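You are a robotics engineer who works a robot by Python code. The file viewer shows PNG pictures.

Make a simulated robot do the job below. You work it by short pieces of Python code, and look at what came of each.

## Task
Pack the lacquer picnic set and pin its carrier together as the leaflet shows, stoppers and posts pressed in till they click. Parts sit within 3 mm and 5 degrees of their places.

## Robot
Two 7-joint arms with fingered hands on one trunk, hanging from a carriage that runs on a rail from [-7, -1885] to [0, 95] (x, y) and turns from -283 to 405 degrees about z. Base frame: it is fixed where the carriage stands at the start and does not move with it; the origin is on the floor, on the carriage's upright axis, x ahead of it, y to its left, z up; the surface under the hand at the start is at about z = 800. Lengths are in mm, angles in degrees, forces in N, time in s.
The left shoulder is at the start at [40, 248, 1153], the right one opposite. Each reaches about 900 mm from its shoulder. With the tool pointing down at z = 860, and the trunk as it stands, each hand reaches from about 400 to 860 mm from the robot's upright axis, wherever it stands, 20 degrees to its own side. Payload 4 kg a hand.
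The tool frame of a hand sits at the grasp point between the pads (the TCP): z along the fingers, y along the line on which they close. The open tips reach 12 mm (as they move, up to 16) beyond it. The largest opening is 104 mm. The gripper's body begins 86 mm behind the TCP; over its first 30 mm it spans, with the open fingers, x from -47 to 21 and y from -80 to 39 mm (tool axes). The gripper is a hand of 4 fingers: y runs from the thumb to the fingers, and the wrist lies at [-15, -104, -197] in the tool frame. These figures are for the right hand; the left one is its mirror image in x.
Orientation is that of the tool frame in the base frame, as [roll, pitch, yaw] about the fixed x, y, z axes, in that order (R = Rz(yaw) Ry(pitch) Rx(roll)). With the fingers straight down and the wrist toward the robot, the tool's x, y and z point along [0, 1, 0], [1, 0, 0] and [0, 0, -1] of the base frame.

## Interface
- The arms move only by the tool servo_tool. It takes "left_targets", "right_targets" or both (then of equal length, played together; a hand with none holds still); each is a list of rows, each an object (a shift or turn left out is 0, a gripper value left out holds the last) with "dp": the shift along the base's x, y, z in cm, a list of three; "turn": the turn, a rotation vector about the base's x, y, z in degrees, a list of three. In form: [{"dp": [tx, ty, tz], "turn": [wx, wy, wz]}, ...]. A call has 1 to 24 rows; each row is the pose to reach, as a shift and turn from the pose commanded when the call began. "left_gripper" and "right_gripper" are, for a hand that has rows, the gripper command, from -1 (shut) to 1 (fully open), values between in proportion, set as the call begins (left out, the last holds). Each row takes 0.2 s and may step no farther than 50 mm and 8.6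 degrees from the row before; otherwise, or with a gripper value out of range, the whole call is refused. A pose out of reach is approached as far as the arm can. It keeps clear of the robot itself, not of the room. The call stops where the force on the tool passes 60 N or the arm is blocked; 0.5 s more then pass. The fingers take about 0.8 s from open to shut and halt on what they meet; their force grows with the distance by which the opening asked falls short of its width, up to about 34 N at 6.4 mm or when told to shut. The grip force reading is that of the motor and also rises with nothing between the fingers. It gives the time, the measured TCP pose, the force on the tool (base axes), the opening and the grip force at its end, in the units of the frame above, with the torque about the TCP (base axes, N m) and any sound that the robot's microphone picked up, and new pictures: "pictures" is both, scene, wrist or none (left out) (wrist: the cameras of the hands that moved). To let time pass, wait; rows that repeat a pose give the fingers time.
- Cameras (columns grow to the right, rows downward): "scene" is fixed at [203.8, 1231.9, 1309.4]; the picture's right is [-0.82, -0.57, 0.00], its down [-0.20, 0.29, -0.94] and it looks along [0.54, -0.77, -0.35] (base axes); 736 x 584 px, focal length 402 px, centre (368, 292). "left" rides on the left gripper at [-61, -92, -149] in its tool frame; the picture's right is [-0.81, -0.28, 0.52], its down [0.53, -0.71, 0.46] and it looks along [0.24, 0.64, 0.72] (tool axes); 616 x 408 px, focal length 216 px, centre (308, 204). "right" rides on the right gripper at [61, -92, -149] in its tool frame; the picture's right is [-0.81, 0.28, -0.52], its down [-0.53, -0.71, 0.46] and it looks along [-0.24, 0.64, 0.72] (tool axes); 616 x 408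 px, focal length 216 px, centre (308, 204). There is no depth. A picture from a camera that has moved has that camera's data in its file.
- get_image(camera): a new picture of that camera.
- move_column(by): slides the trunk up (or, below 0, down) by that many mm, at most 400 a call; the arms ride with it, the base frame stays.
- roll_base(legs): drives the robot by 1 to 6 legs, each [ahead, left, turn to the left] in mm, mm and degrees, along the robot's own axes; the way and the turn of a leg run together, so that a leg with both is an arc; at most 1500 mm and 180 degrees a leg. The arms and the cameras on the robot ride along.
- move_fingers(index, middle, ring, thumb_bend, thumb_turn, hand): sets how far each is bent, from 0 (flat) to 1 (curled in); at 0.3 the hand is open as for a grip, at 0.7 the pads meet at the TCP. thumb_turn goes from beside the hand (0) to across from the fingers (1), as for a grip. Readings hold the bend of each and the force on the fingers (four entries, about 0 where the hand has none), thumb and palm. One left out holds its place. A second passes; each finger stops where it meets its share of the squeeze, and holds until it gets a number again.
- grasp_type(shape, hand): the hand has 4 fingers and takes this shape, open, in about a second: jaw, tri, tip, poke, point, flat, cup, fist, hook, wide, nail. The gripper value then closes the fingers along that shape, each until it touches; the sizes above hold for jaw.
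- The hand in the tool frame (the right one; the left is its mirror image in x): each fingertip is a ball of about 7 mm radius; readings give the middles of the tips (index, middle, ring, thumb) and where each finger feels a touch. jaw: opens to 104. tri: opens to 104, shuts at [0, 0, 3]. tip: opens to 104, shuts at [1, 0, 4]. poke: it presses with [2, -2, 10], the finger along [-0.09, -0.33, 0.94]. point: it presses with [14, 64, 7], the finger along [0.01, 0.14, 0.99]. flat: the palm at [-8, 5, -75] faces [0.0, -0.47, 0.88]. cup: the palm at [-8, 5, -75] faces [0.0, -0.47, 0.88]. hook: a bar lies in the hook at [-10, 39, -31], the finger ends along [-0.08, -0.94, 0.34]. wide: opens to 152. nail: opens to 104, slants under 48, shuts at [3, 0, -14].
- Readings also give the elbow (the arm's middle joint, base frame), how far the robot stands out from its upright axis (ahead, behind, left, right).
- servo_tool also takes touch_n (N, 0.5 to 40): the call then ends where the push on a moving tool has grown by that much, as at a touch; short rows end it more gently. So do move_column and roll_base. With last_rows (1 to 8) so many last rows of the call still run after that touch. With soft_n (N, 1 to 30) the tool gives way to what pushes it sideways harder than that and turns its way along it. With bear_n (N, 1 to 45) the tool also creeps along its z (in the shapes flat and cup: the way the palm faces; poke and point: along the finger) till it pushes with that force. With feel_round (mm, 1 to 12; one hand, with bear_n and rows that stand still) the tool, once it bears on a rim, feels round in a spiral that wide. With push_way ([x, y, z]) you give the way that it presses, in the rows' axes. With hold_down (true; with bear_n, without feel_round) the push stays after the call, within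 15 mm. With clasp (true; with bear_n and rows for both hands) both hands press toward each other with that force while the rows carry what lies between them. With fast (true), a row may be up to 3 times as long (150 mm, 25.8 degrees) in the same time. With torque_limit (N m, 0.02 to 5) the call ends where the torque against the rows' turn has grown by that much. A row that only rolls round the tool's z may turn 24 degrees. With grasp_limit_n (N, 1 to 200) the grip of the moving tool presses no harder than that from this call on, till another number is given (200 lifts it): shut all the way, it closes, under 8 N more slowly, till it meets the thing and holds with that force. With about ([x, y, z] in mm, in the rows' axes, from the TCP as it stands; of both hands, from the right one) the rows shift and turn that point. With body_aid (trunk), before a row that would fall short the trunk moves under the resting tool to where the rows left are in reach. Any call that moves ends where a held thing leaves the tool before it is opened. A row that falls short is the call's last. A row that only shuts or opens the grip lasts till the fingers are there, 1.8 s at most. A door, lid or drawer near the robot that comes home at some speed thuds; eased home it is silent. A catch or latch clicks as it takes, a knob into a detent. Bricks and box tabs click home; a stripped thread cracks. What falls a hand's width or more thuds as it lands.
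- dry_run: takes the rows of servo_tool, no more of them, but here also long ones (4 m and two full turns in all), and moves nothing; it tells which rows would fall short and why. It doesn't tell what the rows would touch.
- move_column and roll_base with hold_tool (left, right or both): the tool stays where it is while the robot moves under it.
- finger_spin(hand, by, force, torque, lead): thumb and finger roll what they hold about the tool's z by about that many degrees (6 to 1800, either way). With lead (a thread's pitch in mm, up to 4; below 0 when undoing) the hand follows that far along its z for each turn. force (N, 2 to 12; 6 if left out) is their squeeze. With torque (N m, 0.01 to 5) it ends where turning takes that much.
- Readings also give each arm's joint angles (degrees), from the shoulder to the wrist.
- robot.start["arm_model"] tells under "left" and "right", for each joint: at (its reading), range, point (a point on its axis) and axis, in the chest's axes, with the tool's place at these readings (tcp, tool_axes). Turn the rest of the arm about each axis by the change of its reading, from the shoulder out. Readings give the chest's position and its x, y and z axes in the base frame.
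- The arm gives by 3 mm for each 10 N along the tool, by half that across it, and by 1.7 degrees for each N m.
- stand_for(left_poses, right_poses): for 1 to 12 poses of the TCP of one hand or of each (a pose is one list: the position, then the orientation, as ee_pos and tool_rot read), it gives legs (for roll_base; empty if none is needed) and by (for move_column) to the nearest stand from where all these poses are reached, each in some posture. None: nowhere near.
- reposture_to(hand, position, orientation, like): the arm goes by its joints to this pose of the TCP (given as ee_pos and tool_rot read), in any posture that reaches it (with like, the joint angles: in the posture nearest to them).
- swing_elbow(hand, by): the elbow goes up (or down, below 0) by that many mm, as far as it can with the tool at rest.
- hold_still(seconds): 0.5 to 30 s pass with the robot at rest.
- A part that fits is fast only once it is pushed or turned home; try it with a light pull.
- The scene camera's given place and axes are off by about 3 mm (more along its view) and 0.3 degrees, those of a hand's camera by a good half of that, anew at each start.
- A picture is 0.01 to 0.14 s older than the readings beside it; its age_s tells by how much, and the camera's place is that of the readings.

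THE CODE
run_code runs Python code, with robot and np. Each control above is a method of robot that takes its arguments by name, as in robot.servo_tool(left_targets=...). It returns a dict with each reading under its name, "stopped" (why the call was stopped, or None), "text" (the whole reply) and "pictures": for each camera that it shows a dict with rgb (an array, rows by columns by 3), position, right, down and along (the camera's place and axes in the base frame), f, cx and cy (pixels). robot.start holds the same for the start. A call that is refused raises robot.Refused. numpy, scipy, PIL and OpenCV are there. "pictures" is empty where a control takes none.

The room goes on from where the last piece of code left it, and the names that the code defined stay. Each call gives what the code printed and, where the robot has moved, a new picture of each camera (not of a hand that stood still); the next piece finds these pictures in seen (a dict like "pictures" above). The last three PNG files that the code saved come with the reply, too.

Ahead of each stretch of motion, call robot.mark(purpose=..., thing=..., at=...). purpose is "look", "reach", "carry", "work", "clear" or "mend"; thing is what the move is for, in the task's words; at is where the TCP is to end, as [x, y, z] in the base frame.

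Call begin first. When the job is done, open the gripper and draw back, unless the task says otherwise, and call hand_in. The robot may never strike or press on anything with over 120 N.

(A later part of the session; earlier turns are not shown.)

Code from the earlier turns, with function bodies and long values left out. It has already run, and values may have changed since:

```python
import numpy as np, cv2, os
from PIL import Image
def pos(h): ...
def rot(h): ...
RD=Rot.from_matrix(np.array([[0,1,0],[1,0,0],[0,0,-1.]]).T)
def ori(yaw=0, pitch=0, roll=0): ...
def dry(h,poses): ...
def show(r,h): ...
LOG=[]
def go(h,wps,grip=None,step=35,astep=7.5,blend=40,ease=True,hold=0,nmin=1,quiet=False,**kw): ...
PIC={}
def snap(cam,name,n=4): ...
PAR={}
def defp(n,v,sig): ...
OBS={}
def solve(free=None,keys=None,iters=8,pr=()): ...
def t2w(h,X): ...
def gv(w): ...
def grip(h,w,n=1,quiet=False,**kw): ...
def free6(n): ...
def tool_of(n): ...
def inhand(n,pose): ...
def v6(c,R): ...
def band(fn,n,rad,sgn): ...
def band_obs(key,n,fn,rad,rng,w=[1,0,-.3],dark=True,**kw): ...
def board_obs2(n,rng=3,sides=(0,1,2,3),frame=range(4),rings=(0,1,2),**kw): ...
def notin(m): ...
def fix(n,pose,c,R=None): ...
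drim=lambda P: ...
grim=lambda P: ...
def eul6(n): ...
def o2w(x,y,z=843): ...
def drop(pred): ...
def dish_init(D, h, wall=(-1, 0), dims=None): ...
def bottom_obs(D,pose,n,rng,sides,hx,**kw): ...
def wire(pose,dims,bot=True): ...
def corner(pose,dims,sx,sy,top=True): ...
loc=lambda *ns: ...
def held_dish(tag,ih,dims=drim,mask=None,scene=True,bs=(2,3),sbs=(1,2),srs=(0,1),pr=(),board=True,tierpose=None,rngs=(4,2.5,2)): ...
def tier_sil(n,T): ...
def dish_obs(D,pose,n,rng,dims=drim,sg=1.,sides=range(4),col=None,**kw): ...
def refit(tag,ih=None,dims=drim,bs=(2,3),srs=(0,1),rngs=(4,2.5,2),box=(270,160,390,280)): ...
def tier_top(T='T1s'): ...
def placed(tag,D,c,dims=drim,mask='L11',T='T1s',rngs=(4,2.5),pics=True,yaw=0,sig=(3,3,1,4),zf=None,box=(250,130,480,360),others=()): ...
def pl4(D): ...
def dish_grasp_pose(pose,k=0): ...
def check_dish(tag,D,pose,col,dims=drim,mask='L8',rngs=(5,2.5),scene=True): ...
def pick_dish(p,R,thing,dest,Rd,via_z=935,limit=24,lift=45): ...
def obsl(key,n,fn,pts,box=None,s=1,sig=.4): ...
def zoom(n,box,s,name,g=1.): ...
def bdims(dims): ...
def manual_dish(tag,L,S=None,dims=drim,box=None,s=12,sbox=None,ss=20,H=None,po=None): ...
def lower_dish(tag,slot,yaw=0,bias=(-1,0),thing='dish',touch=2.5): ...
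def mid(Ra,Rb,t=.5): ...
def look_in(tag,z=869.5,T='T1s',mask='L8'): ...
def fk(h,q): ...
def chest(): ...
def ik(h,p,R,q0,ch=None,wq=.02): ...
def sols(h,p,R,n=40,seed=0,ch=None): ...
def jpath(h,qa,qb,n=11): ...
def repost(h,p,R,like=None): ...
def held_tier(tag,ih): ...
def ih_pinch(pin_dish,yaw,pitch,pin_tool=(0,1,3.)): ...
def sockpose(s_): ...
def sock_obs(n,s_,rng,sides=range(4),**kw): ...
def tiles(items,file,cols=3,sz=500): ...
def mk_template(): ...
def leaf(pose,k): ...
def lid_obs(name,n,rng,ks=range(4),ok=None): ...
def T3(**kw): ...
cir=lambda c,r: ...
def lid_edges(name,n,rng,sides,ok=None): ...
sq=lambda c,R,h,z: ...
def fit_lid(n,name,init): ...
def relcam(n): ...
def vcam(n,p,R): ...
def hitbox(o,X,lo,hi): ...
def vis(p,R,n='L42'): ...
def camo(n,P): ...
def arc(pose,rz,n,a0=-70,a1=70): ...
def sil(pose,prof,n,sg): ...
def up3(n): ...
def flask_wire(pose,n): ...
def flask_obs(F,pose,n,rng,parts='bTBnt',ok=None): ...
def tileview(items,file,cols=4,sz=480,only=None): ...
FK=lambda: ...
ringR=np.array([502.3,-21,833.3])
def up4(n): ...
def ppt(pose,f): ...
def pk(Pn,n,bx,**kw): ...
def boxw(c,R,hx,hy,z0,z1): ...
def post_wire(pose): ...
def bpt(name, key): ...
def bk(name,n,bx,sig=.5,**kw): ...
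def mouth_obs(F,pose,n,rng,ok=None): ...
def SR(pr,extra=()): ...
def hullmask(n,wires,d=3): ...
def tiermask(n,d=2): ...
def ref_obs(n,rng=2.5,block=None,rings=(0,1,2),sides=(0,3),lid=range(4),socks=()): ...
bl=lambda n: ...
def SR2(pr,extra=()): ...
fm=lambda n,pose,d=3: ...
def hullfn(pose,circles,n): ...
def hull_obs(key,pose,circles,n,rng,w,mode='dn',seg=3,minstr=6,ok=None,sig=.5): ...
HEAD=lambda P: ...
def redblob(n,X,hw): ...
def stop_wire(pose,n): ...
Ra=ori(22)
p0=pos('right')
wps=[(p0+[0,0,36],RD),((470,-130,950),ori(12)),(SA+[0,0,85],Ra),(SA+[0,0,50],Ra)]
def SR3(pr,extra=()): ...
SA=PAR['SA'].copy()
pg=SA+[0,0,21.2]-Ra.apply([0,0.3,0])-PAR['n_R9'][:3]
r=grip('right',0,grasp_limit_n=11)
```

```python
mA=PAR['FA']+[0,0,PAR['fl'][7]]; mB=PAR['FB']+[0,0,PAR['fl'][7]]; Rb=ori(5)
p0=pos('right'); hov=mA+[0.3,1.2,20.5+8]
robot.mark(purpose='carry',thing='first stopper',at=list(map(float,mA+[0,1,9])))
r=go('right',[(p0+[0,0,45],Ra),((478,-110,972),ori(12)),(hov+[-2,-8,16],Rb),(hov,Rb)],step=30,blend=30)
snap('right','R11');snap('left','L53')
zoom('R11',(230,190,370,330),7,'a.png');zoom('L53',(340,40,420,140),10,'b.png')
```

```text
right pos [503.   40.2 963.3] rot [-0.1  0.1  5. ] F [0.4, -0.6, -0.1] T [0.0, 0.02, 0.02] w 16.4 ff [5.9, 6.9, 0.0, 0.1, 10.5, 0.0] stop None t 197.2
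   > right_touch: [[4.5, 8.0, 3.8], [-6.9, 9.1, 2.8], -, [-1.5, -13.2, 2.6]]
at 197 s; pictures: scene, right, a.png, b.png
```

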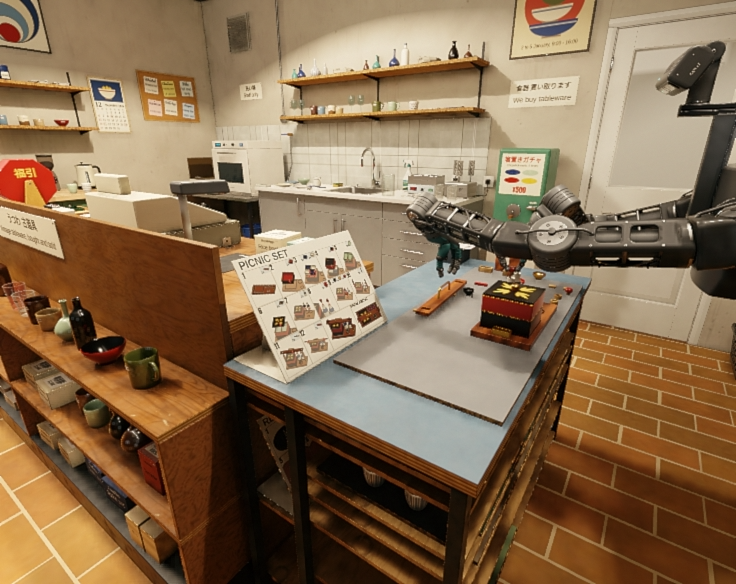

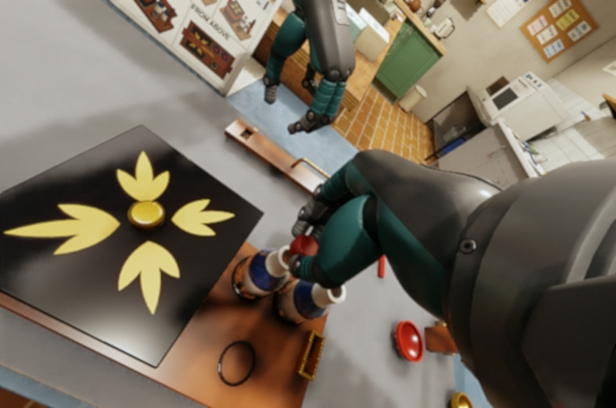

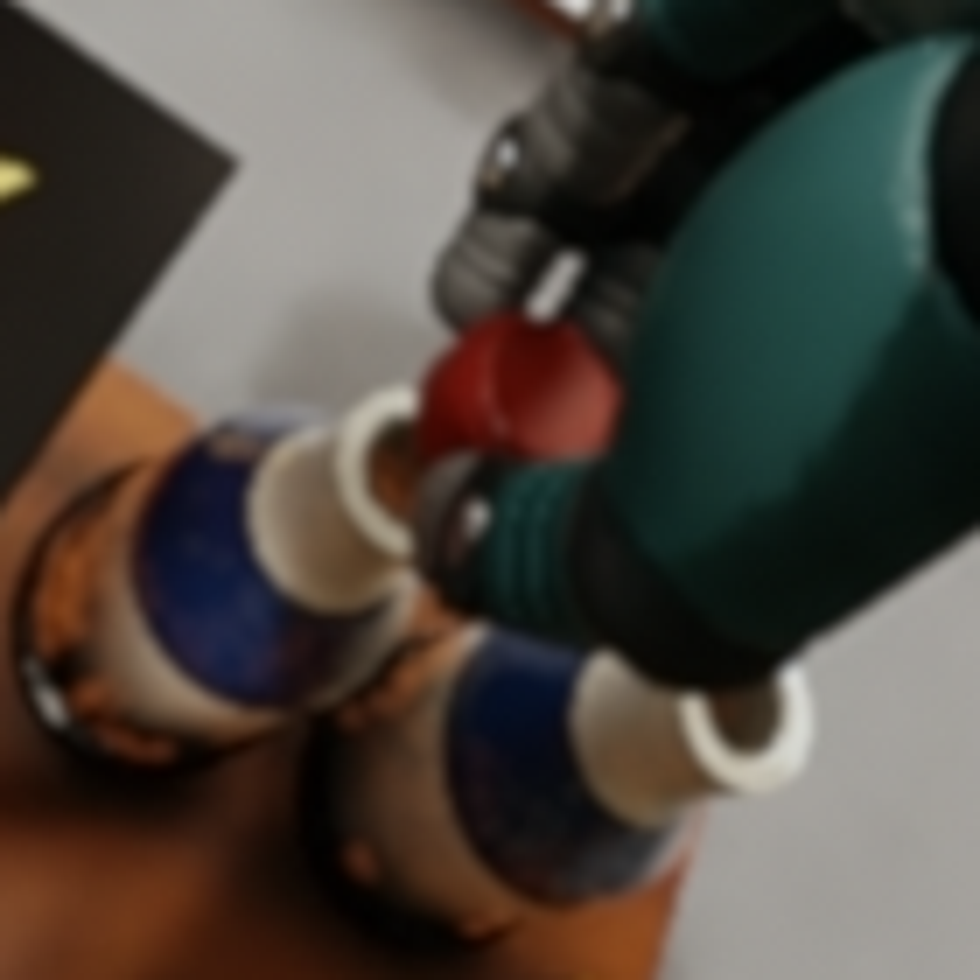

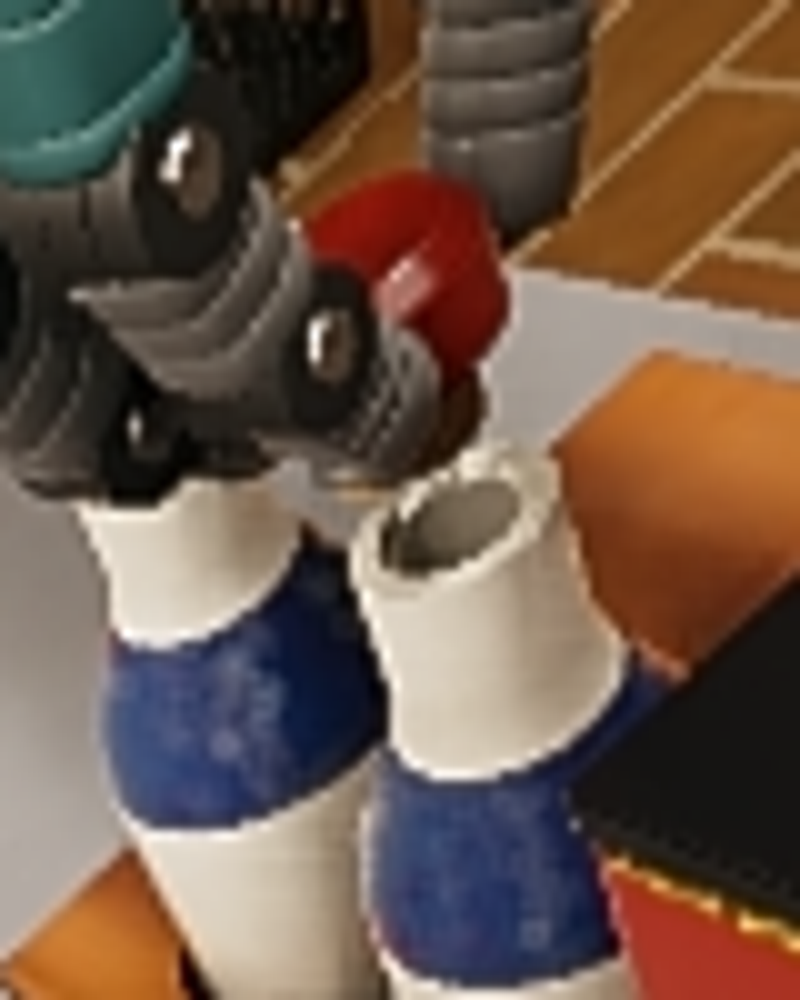

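```python
RM2=[(616,150),(560,158),(500,195),(380,148),(355,155),(300,205),(289,230),(296,236),(306,231),(318,238),(318,254),(292,255),(286,268),(296,280),(330,290),(345,282),(385,260),(410,300),(446,325),(490,408),(616,408)]
def polymask2(n,*polys,d=1):
    m=np.zeros(PIC[n]['rgb'].shape[:2],np.uint8)
    for p in polys: cv2.fillPoly(m,[np.array(p,np.int32)],1)
    PIC[n]['mask']=cv2.dilate(m,np.ones((2*d+1,2*d+1),np.uint8))>0
polymask2('R11',RM2,d=0)
polymask2('L53',[(300,0),(360,0),(362,55),(371,62),(378,70),(384,76),(384,84),(376,89),(340,92),(300,80)],d=0); PIC['L53']['mask']|=PIC['L44']['mask']
ref_obs('R11',3,block=fm('R11',up3('FA'))|fm('R11',up3('FB')),sides=(),rings=(2,))
ref_obs('L53',2,block=fm('L53',up3('FA'))|fm('L53',up3('FB')),sides=(),rings=(0,1))
for n in ('R11','L53'):
    flask_obs('HFA',up3('FA'),n,2,parts='TB',ok=notin(tiermask(n,1)))
flask_obs('HFB',up3('FB'),'R11',2,parts='TB')
solve(free=loc('R11','L53'),keys=[k for k in OBS if k[1] in('R11','L53')],pr=['n_R11','n_L53'])
tp,tR=tool_of('R11')
defp('HS1',np.r_[tp+tR.apply([-1.9,-1.1,20.5]),0,0,0],[1.5,1.5,1.5,4,4,.0001]); hs=free6('HS1')
for rng in (3,1.5):
    for n in ('R11','L53'): hull_obs('HS1h',hs,HEAD,n,rng,[.6,-.8,-.1],minstr=4)
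    solve(free=loc('HS1'),keys=[k for k in OBS if k[0][:3]=='HS1'],pr=['HS1'])
print(inhand('R11',hs)[0], mA)
tileview([(n,PAR['HS1'][:3]+[0,0,8],30,stop_wire(hs,n)+flask_wire(up3('FA'),n)) for n in ('R11','L53')],'a.png',cols=2,sz=800,only='HS')
```

```text
n_R11 [-0.15  0.72 -0.83 -0.04  0.05 -0.06] +- [0.09 0.08 0.14 0.06 0.06 0.03]
n_L53 [-0.14  0.05 -0.31  0.03 -0.05 -0.03] +- [0.24 0.19 0.3  0.06 0.06 0.05]
bad []
HS1 [503.    38.53 942.35  -3.53  -0.13   0.  ] +- [0.54 0.52 0.19 1.59 1.86 0.  ]
bad []
HS1 [502.88  38.63 942.14  -2.82  -0.31   0.  ] +- [0.66 0.61 0.2  2.07 2.32 0.  ]
bad []
[-2.2 -0.1 20.3] [502.7  40.1 933.6]
at 197 s; pictures: a.png
```

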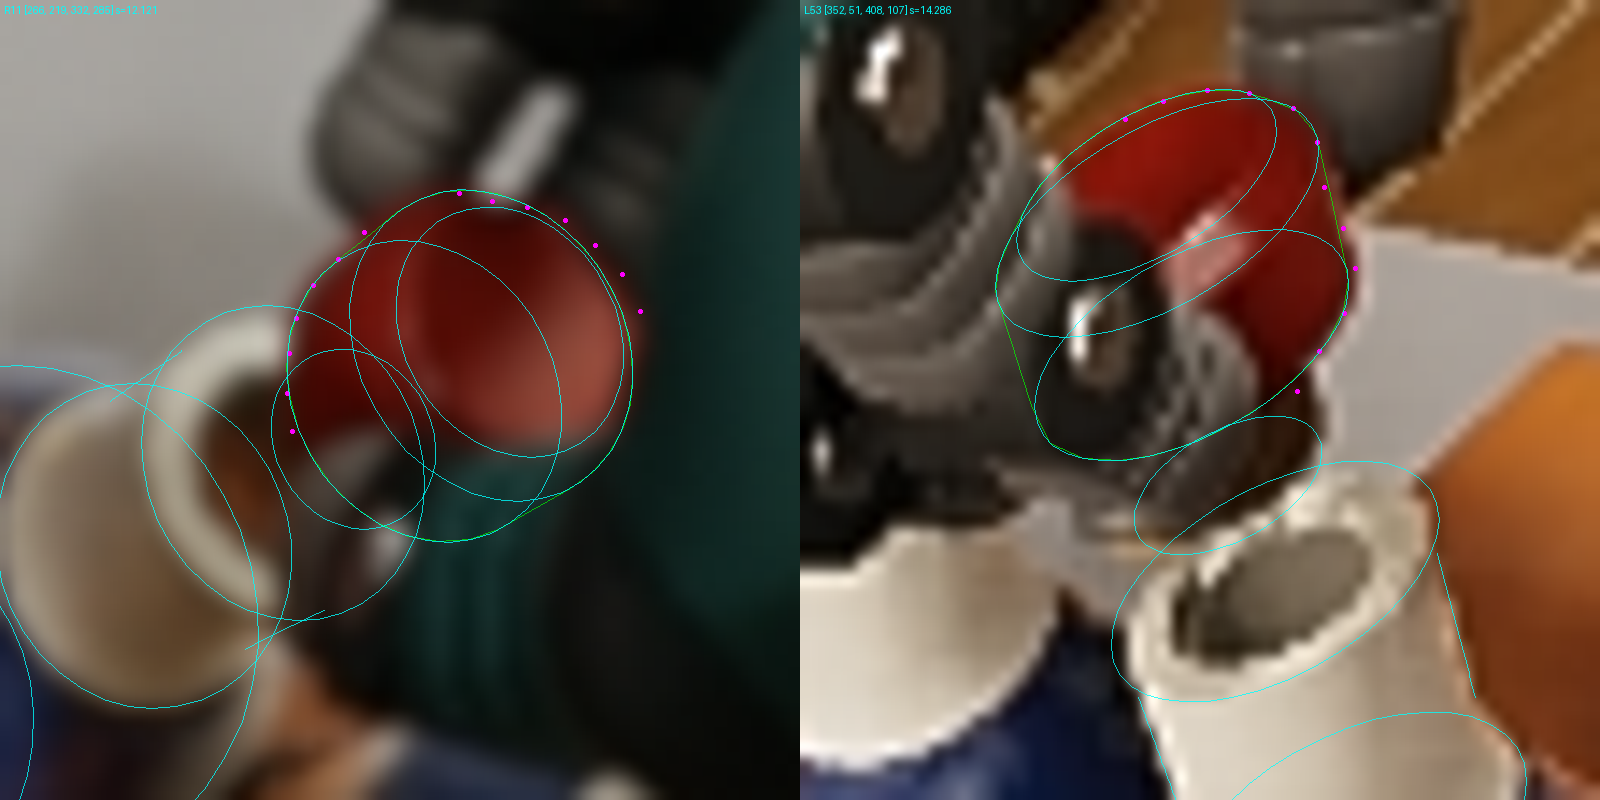

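```python
home=pos('right')+[-0.2,1.1,(mA[2]-12.2)-PAR['HS1'][2]]; Rb=rot('right')
print(home)
r=go('right',[(home+[0,0,15],Rb),(home+[0,0,-1],Rb)],step=3.5,touch_n=4)
print(pos('right')-home)
snap('left','L54'); zoom('L54',(340,40,420,140),10,'b.png')
```

```text
[502.8  41.3 942.6]
right pos [502.8  42.8 943.9] rot [-0.   0.1  5.1] F [0.0, -0.3, 2.6] T [-0.05, 0.01, 0.01] w 15.2 ff [4.9, 6.8, 0.0, 0.0, 10.9, 0.0] stop None t 199.1
   > right_touch: [[5.4, 8.3, 4.4], [-7.5, 10.0, 2.2], -, [-1.6, -12.5, 2.8]]
[0.  1.5 1.3]
at 199 s; pictures: scene, right, b.png
```

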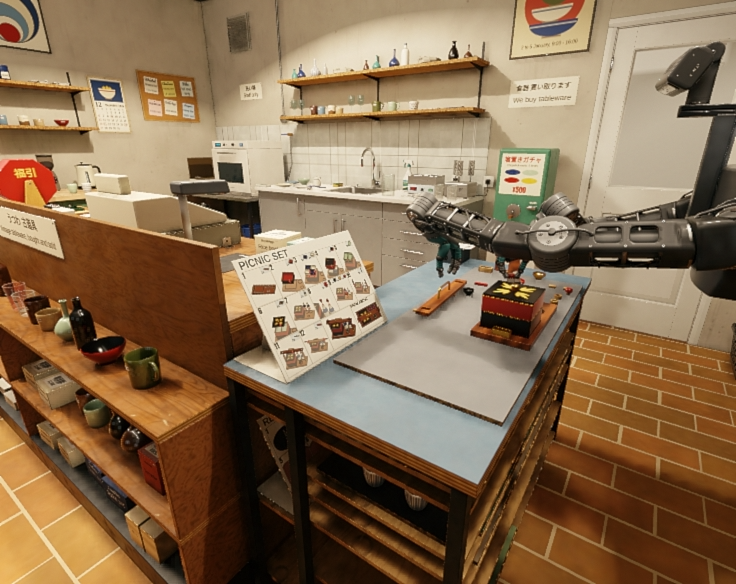

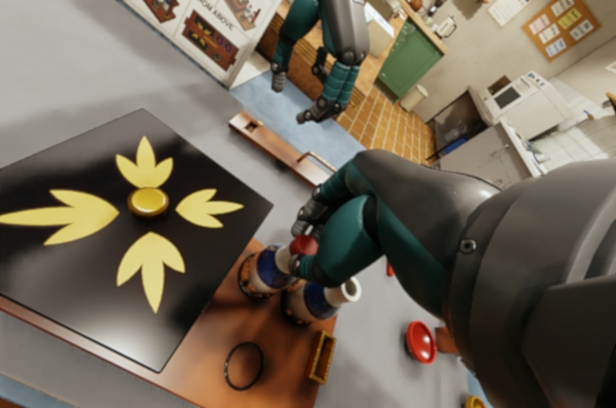

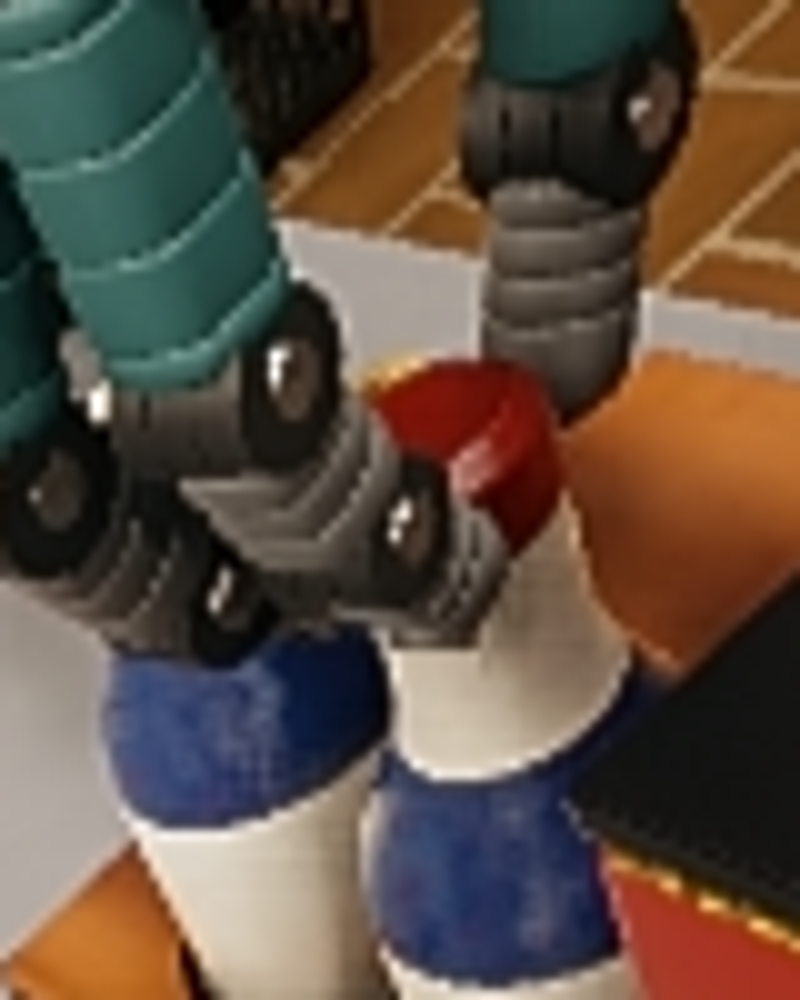

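```python
robot.mark(purpose='work',thing='first stopper',at=list(map(float,home)))
p0=pos('right')
r=go('right',[(p0+[0,0,-8],Rb)],step=1.5,touch_n=12,ease=False)
print(pos('right')-home); print(r['text'])
```

```text
right pos [503.6  42.9 941.2] rot [ 0.1 -0.3  5.1] F [-1.8, -1.0, 12.2] T [-0.04, 0.05, 0.03] w 16.6 ff [6.6, 7.3, 0.0, 0.0, 13.2, 0.0] stop None t 200.6
   > right_touch: [[6.0, 7.9, 4.1], [-6.4, 9.3, 2.8], -, [0.3, -12.9, 2.5]]
[ 0.8  1.6 -1.4]
clock: 200.6
left_ee_pos: [669.5, 138.7, 946.0]
left_tool_rot: [179.8, 0.2, -12.9]
left_force: [-0.3, -0.2, 0.7]
left_wrist_torque: [-0.02, -0.01, 0.01]
left_gripper_width: 36.4
left_grip_force: 0.0
left_shape: tri
left_bend: [0.56, 0.56, 0.95, 0.56, 1.0]
left_finger forces: [0.1, 0.0, 0.0, 0.0, 0.0, 0.0]
left_fingertips: [[-8.9, 25.0, 4.4], [8.6, 24.9, 4.3], [24.3, -7.2, -55.1], [0.4, -26.3, 3.1]]
left_joint angles: [77.1, 10.1, -41.6, 31.3, 81.3, -99.4, -85.0]
left_elbow: [360.9, 285.4, 1102.9]
right_ee_pos: [503.6, 42.9, 941.2]
right_tool_rot: [179.7, -0.1, 95.1]
right_force: [-1.8, -1.0, 12.2]
right_wrist_torque: [-0.04, 0.05, 0.03]
right_gripper_width: 16.6
right_grip_force: 10.9
right_shape: tri
right_bend: [0.67, 0.66, 1.0, 0.62, 1.0]
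right_finger forces: [6.6, 7.3, 0.0, 0.0, 13.2, 0.0]
right_fingertips: [[8.5, 11.1, 4.3], [-8.1, 13.9, 2.9], [-25.5, -3.7, -65.9], [0.4, -18.1, 3.3]]
right_touch: [[6.0, 7.9, 4.1], [-6.4, 9.3, 2.8], -, [0.3, -12.9, 2.5]]
right_joint angles: [63.8, 15.5, -67.1, 107.7, 32.3, -99.7, 68.0]
right_elbow: [331.7, -308.7, 1021.2]
right joints allow a turn about the tool's z of: [110.0, -220.0]
trunk travel left (down, up): [-275.0, 488.0]
robot x, y, heading: [2.9, -0.3, -0.0]
stands out: [759.0, 94.0, 360.0, 374.0]
chest position: [1.0, 0.8, 1151.6]
chest axes: [[1.0, 0.0, 0.0005], [0.0, 1.0, -0.0001], [-0.0005, 0.0001, 1.0]]
at 201 s; pictures: scene
```

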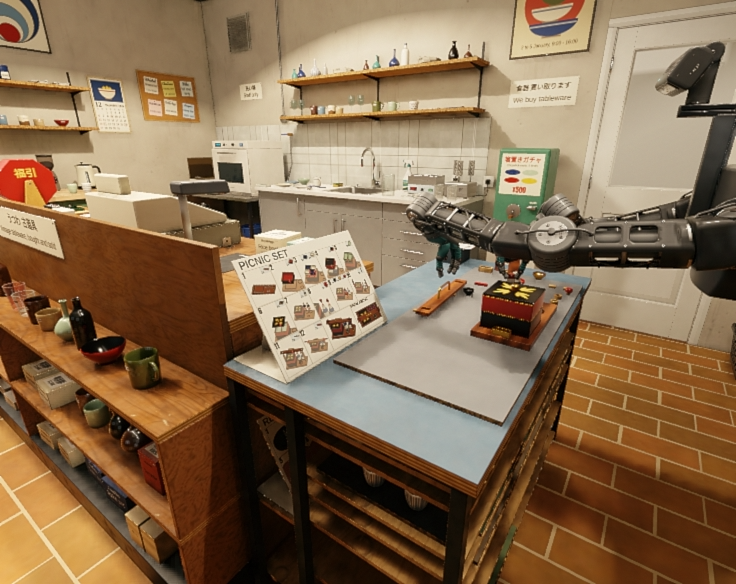

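```python
snap('left','L55')
p0=pos('right')
r=go('right',[(p0+[-0.5,0,-7],Rb)],step=1.5,touch_n=10,ease=False)
print(pos('right')-home, [l for l in r['text'].split('\n') if 'click' in l or 'sound' in l or 'hear' in l])
snap('left','L56')
A=[PIC[k]['rgb'][55:125,355:415] for k in ('L54','L55','L56')]
Image.fromarray(np.hstack(A)).resize((60*3*10,700),Image.BICUBIC).save('b.png')
```

```text
right pos [501.4  44.1 929.8] rot [-0.2  0.1  4.7] F [-0.1, 1.1, 6.1] T [-0.04, -0.04, 0.02] w 16.1 ff [3.4, 6.8, 0.0, 0.0, 8.3, 0.0] stop None t 202.1
   > right_touch: [[4.2, 6.8, 2.8], [-5.6, 11.1, 6.8], -, [-0.4, -9.5, -0.3]]
[ -1.4   2.8 -12.8] []
at 202 s; pictures: scene, right, b.png
```

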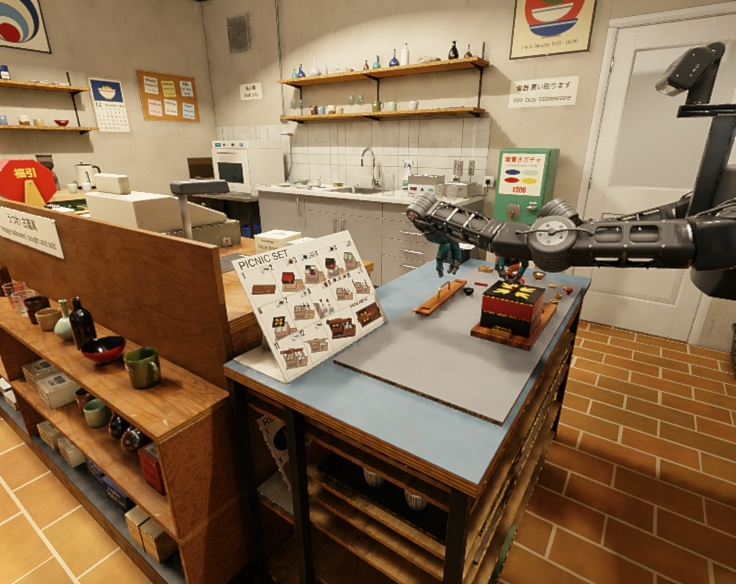

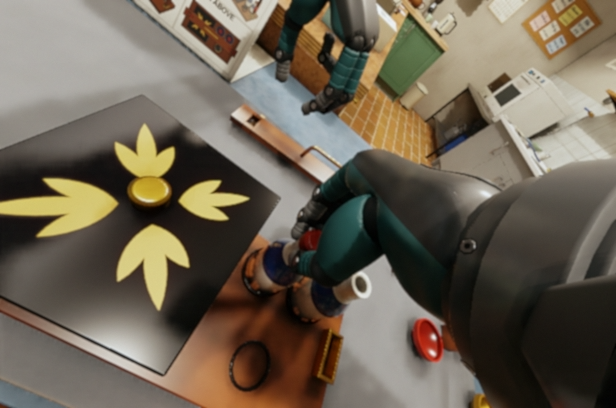

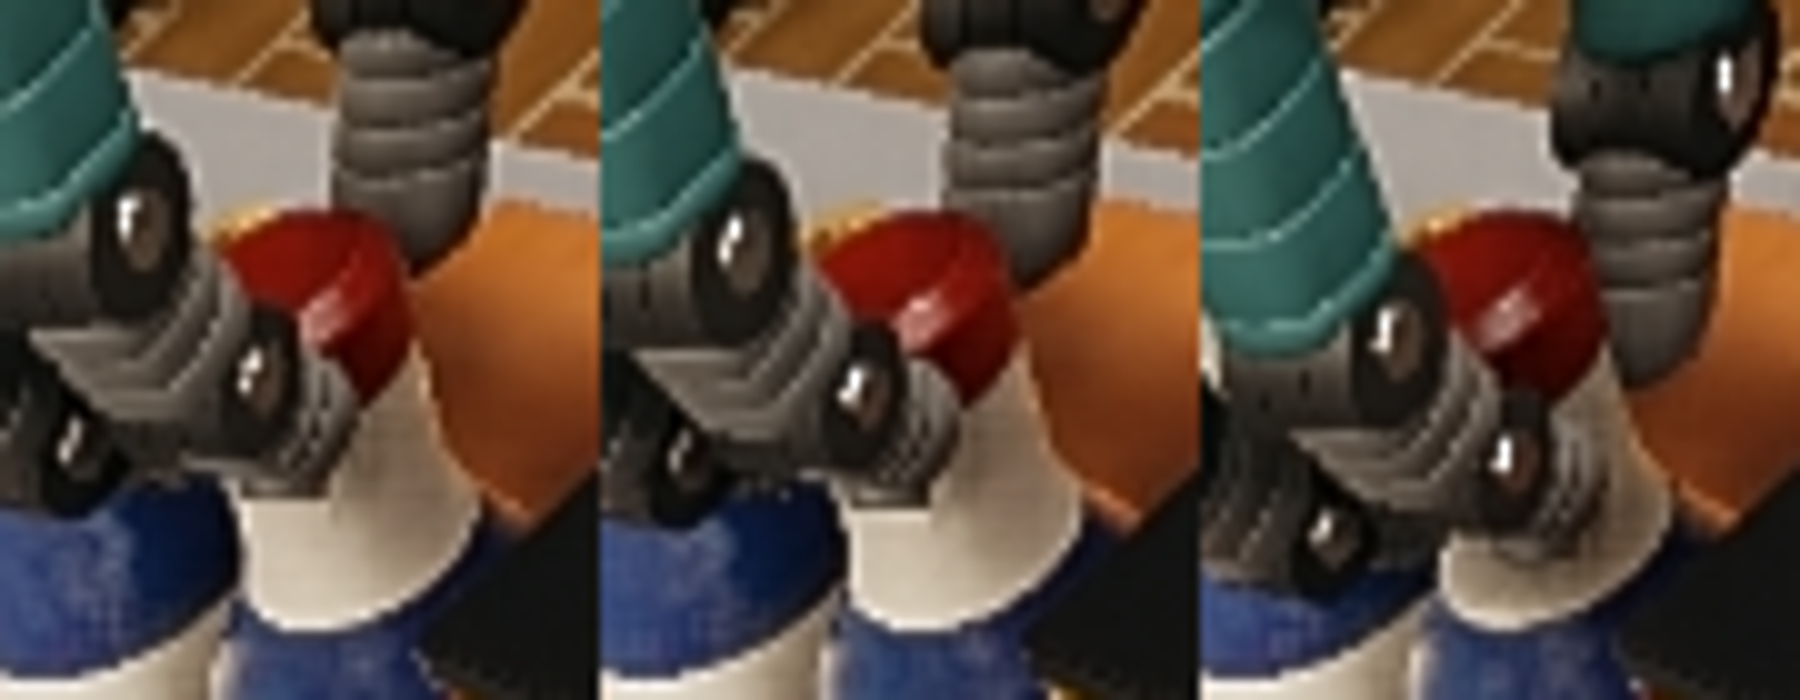

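```python
ks=set()
for i,r_ in enumerate(LOG):
    for l in r_['text'].split('\n'):
        k=l.split(':')[0]
        if k not in ks: ks.add(k); print(i,l[:150]) if i>3 or not k.startswith(('left','right')) else None
print(len(LOG))
```

```text
0 clock: 3.8
0 trunk travel left (down, up): [-275.0, 488.0]
0 robot x, y, heading: [2.9, -0.3, -0.0]
0 stands out: [788.0, 94.0, 557.0, 365.0]
0 chest position: [0.6, 0.6, 1153.5]
0 chest axes: [[1.0, 0.0, 0.0], [0.0, 1.0, 0.0], [0.0, 0.0, 1.0]]
6 stopped in row 8 (left hand): the force on the tool changed by as much as was asked; the commanded pose now lies on the row's line, as far along as th
14 stopped in row 6 (left hand): the force on the tool changed by as much as was asked; the commanded pose now lies on the row's line, as far along as th
15 stopped in row 1 (left hand): the held thing left the tool; the commanded pose is now the measured one
20 stopped in row 10 (left hand): the force on the tool changed by as much as was asked; the commanded pose now lies on the row's line, as far along as t
39 stopped in row 11 (left hand): the force on the tool changed by as much as was asked; the commanded pose now lies on the row's line, as far along as t
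45 stopped in row 7 (left hand): the force on the tool changed by as much as was asked; the commanded pose now lies on the row's line, as far along as th
52 stopped in row 12 (left hand): the force on the tool changed by as much as was asked; the commanded pose now lies on the row's line, as far along as t
74 right joints allow a turn about the tool's z of: [40.0, -30.0]
76 right_touch: [[4.5, 6.9, 3.8], [-6.4, 9.0, 3.9], -, [-1.4, -12.1, 1.7]]
84 stopped in row 8 (right hand): the force on the tool changed by as much as was asked; the commanded pose now lies on the row's line, as far along as t
90 heard: snap
93
at 202 s; pictures: none, as the robot has not moved
```

```python
print(LOG[90]['right_ee_pos'],LOG[90]['clock'],LOG[90].get('heard'))
_show=show
def show(r,h):
    _show(r,h)
    if r.get('heard'): print('   >>> HEARD',r['heard'])
_go=go
def go(h,wps,**kw):
    i=len(LOG); r=_go(h,wps,**kw)
    for r_ in LOG[i:-1]:
        if r_.get('heard'): print('   >>> HEARD earlier',r_['heard'])
    return r
SB=PAR['SB'].copy(); Rc=ori(38)
p0=pos('right')
wps=[(p0+[0,0,36],Rb),((470,-60,975),ori(14)),((405,-200,930),ori(32)),(SB+[0,0,75],Rc),(SB+[0,0,48],Rc)]
t=dry('right',wps+[(SB+[0,0,21],Rc)]); print(t)
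if t.startswith('every'):
    robot.mark(purpose='clear',thing='first stopper',at=list(map(float,p0+[0,0,36])))
    r=grip('right',40)
    robot.mark(purpose='reach',thing='second stopper',at=list(map(float,SB+[0,0,21])))
    r=go('right',wps,step=30,blend=25)
    snap('right','R12');snap('left','L57'); PIC['R12']['mask']=PIC['R2']['mask']; PIC['L57']['mask']=PIC['L44']['mask']
    print(r['right_elbow'],r['right_joint angles'])
    zoom('R12',(0,0,616,408),2.5,'a.png');zoom('L57',(330,40,450,180),8,'b.png')
```

```text
[502.8, 42.8, 943.9] 199.1 snap
every row is in reach
right fingertips at the last pose, as now bent (base frame): [[380.0, -243.0, 828.0], [395.0, -254.0, 828.0], [392.0, -279.0, 897.0], [366.0, -263.0, 829.0]]
right pos [501.4  43.9 929.8] rot [-0.2  0.1  4.7] F [0.6, 0.9, -0.3] T [-0.01, 0.0, -0.04] w 39.4 ff [0.0, 0.0, 0.1, 0.0, 0.0, 0.0] stop None t 203.8
   > left_mean force: [0.15, 0.03, 0.0]
   > right_mean force: [0.08, 0.31, 0.68]
   tips [[9.2, 27.0, 3.6], [-8.7, 27.0, 3.0], [-24.8, -7.0, -55.9], [0.2, -28.3, 2.8]] gf 0.2
right pos [ 379.5 -255.1  858.7] rot [-0.1  0.2 38.2] F [-0.2, 0.5, 0.1] T [-0.01, -0.02, 0.04] w 39.7 ff [0.0, 0.0, 0.0, 0.1, 0.0, 0.0] stop None t 207.1
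[65.5, -573.5, 1144.6] [30.0, 91.0, -50.0, 139.1, 64.1, -40.8, 18.1]
at 207 s; pictures: scene, right, a.png, b.png
```

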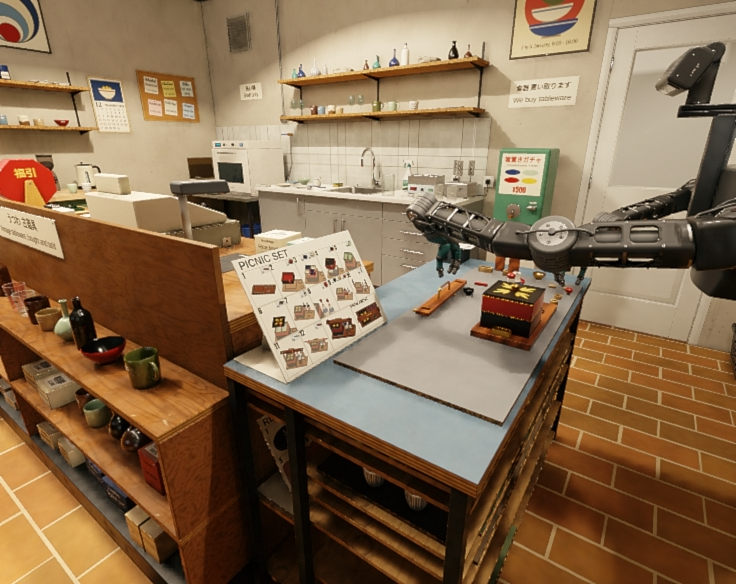

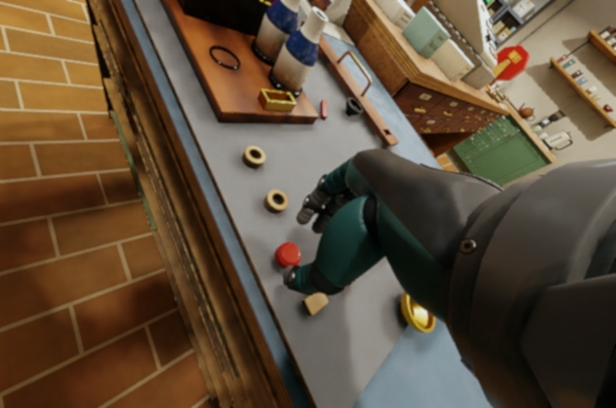

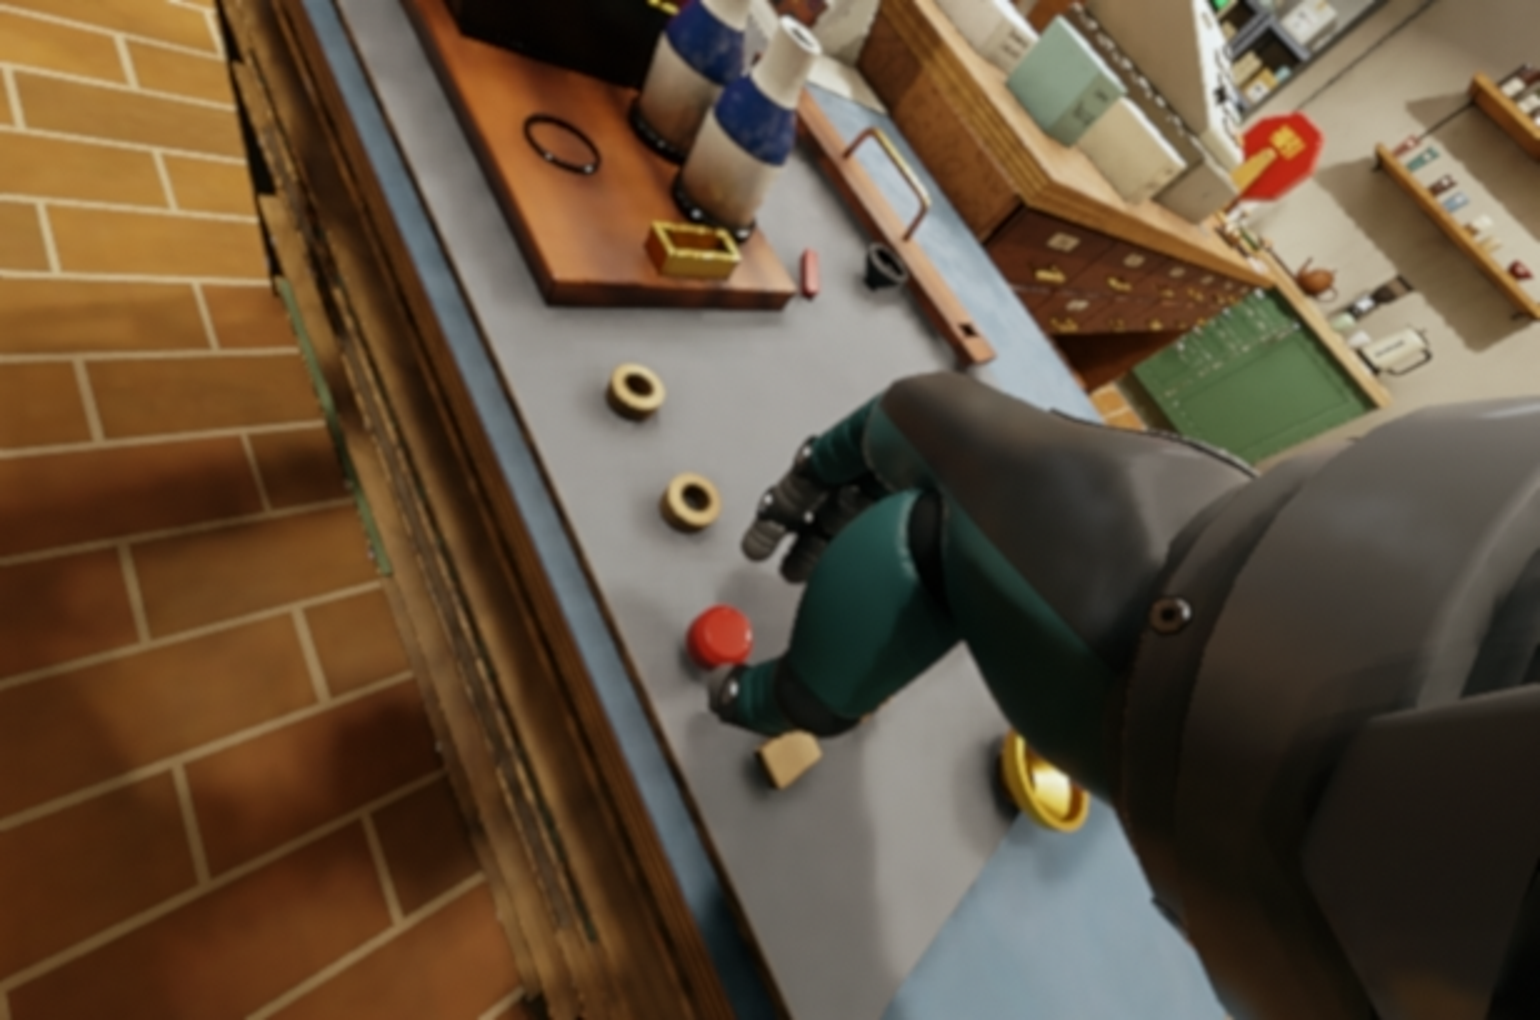

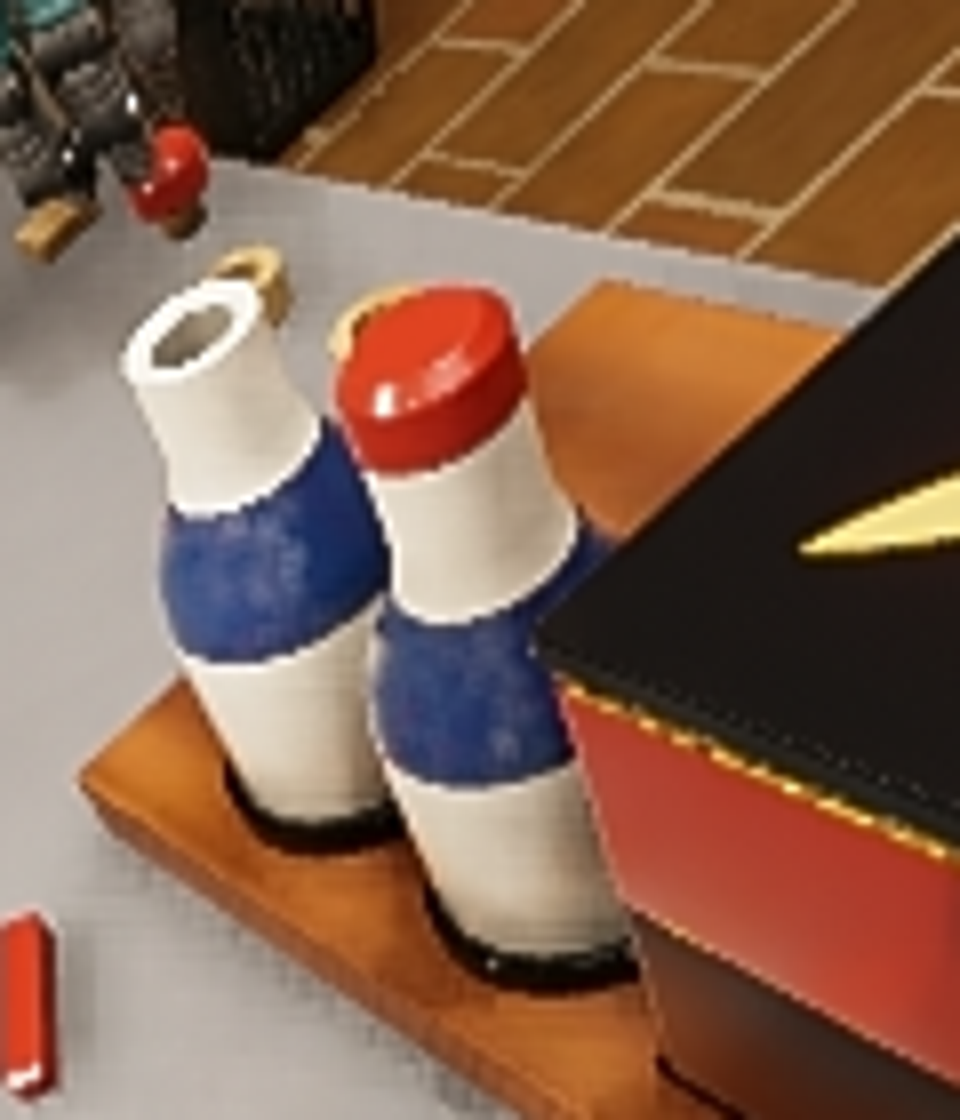

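```python
n='R12'
board_obs2(n,rng=2.5,sides=(),frame=[],rings=(2,))
for rng in (3,1.5):
    hull_obs('SBh',up3('SB'),HEAD,n,rng,[.6,-.8,-.1]); flask_obs('HFB',up3('FB'),n,rng,parts='TB')
    solve(free=loc('SB',n),keys=[k for k in OBS if k[0]=='SBh' or k[1]==n],pr=['SB','n_R12'])
tileview([(n,PAR['SB']+[0,0,15],26,stop_wire(up3('SB'),n))],'a.png',cols=1)
SB=PAR['SB'].copy()
pg=SB+[0,0,21.5]-Rc.apply([-0.8,0.3,0])-PAR['n_R12'][:3]
r=go('right',[(pg+[0,0,14],Rc),(pg,Rc)],grip=gv(34),step=12,touch_n=3)
print(pos('right')-pg)
r=grip('right',0,grasp_limit_n=11)
ff=r['right_finger forces']
if min(ff[0],ff[1],ff[4])>1.5:
    p0=pos('right'); dz=p0[2]-813.3; mB=PAR['FB']+[0,0,PAR['fl'][7]]; hov=mB+[0.3,1.5,dz+7.5]
    robot.mark(purpose='carry',thing='second stopper',at=list(map(float,mB+[0,1,9])))
    r=go('right',[(p0+[0,0,35],Rc),((430,-185,925),ori(28)),(hov+[-5,-18,20],Rb),(hov,Rb)],step=30,blend=30)
snap('right','R13');snap('left','L58')
zoom('R13',(230,190,370,330),7,'a.png');zoom('L58',(310,30,390,130),10,'b.png')
```

```text
SB [ 377.11 -255.1   813.33] +- [0.08 0.11 0.18]
n_R12 [ 0.72 -0.01  0.4  -0.04 -0.01  0.03] +- [0.25 0.2  0.29 0.06 0.07 0.06]
bad [('SBh', 'R12', -0.52, 1.28)]
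SB [ 377.1  -255.1   813.33] +- [0.08 0.11 0.18]
n_R12 [ 0.88  0.05  0.4  -0.04 -0.01  0.04] +- [0.24 0.2  0.29 0.06 0.07 0.06]
bad []
right pos [ 374.6 -255.2  834. ] rot [-0.2  0.3 37.6] F [0.0, -0.5, -0.3] T [-0.02, -0.06, -0.02] w 32.7 ff [0.0, 0.0, 0.0, 0.1, 0.0, 0.0] stop None t 208.6
[-0.9 -0.5 -0.4]
right pos [ 374.7 -255.3  834.1] rot [-0.2  0.3 37.6] F [0.2, 0.0, -0.3] T [0.03, 0.02, -0.01] w 16.1 ff [2.6, 4.4, 0.0, 0.0, 7.1, 0.0] stop None t 210.1
   > left_mean force: [-0.12, -0.08, 0.16]
   > right_mean force: [-0.14, -0.02, 0.24]
   > right_touch: [[8.1, 8.4, 4.7], [-7.5, 12.3, 3.8], -, [-0.7, -11.3, 3.1]]
   tips [[9.7, 11.1, 3.6], [-8.5, 15.6, 4.0], [-25.0, -7.3, -60.0], [0.0, -16.1, 3.4]] gf 7.3
right pos [502.  -17.1 960.9] rot [-0.1  0.1  5.1] F [0.0, -0.7, -0.8] T [0.01, -0.03, 0.01] w 16.2 ff [2.1, 4.7, 0.1, 0.0, 6.3, 0.0] stop None t 213.2
   > right_touch: [[9.1, 9.0, 3.9], [-7.3, 11.2, 3.6], -, [-0.6, -9.9, 2.8]]
at 213 s; pictures: scene, right, a.png, b.png
```

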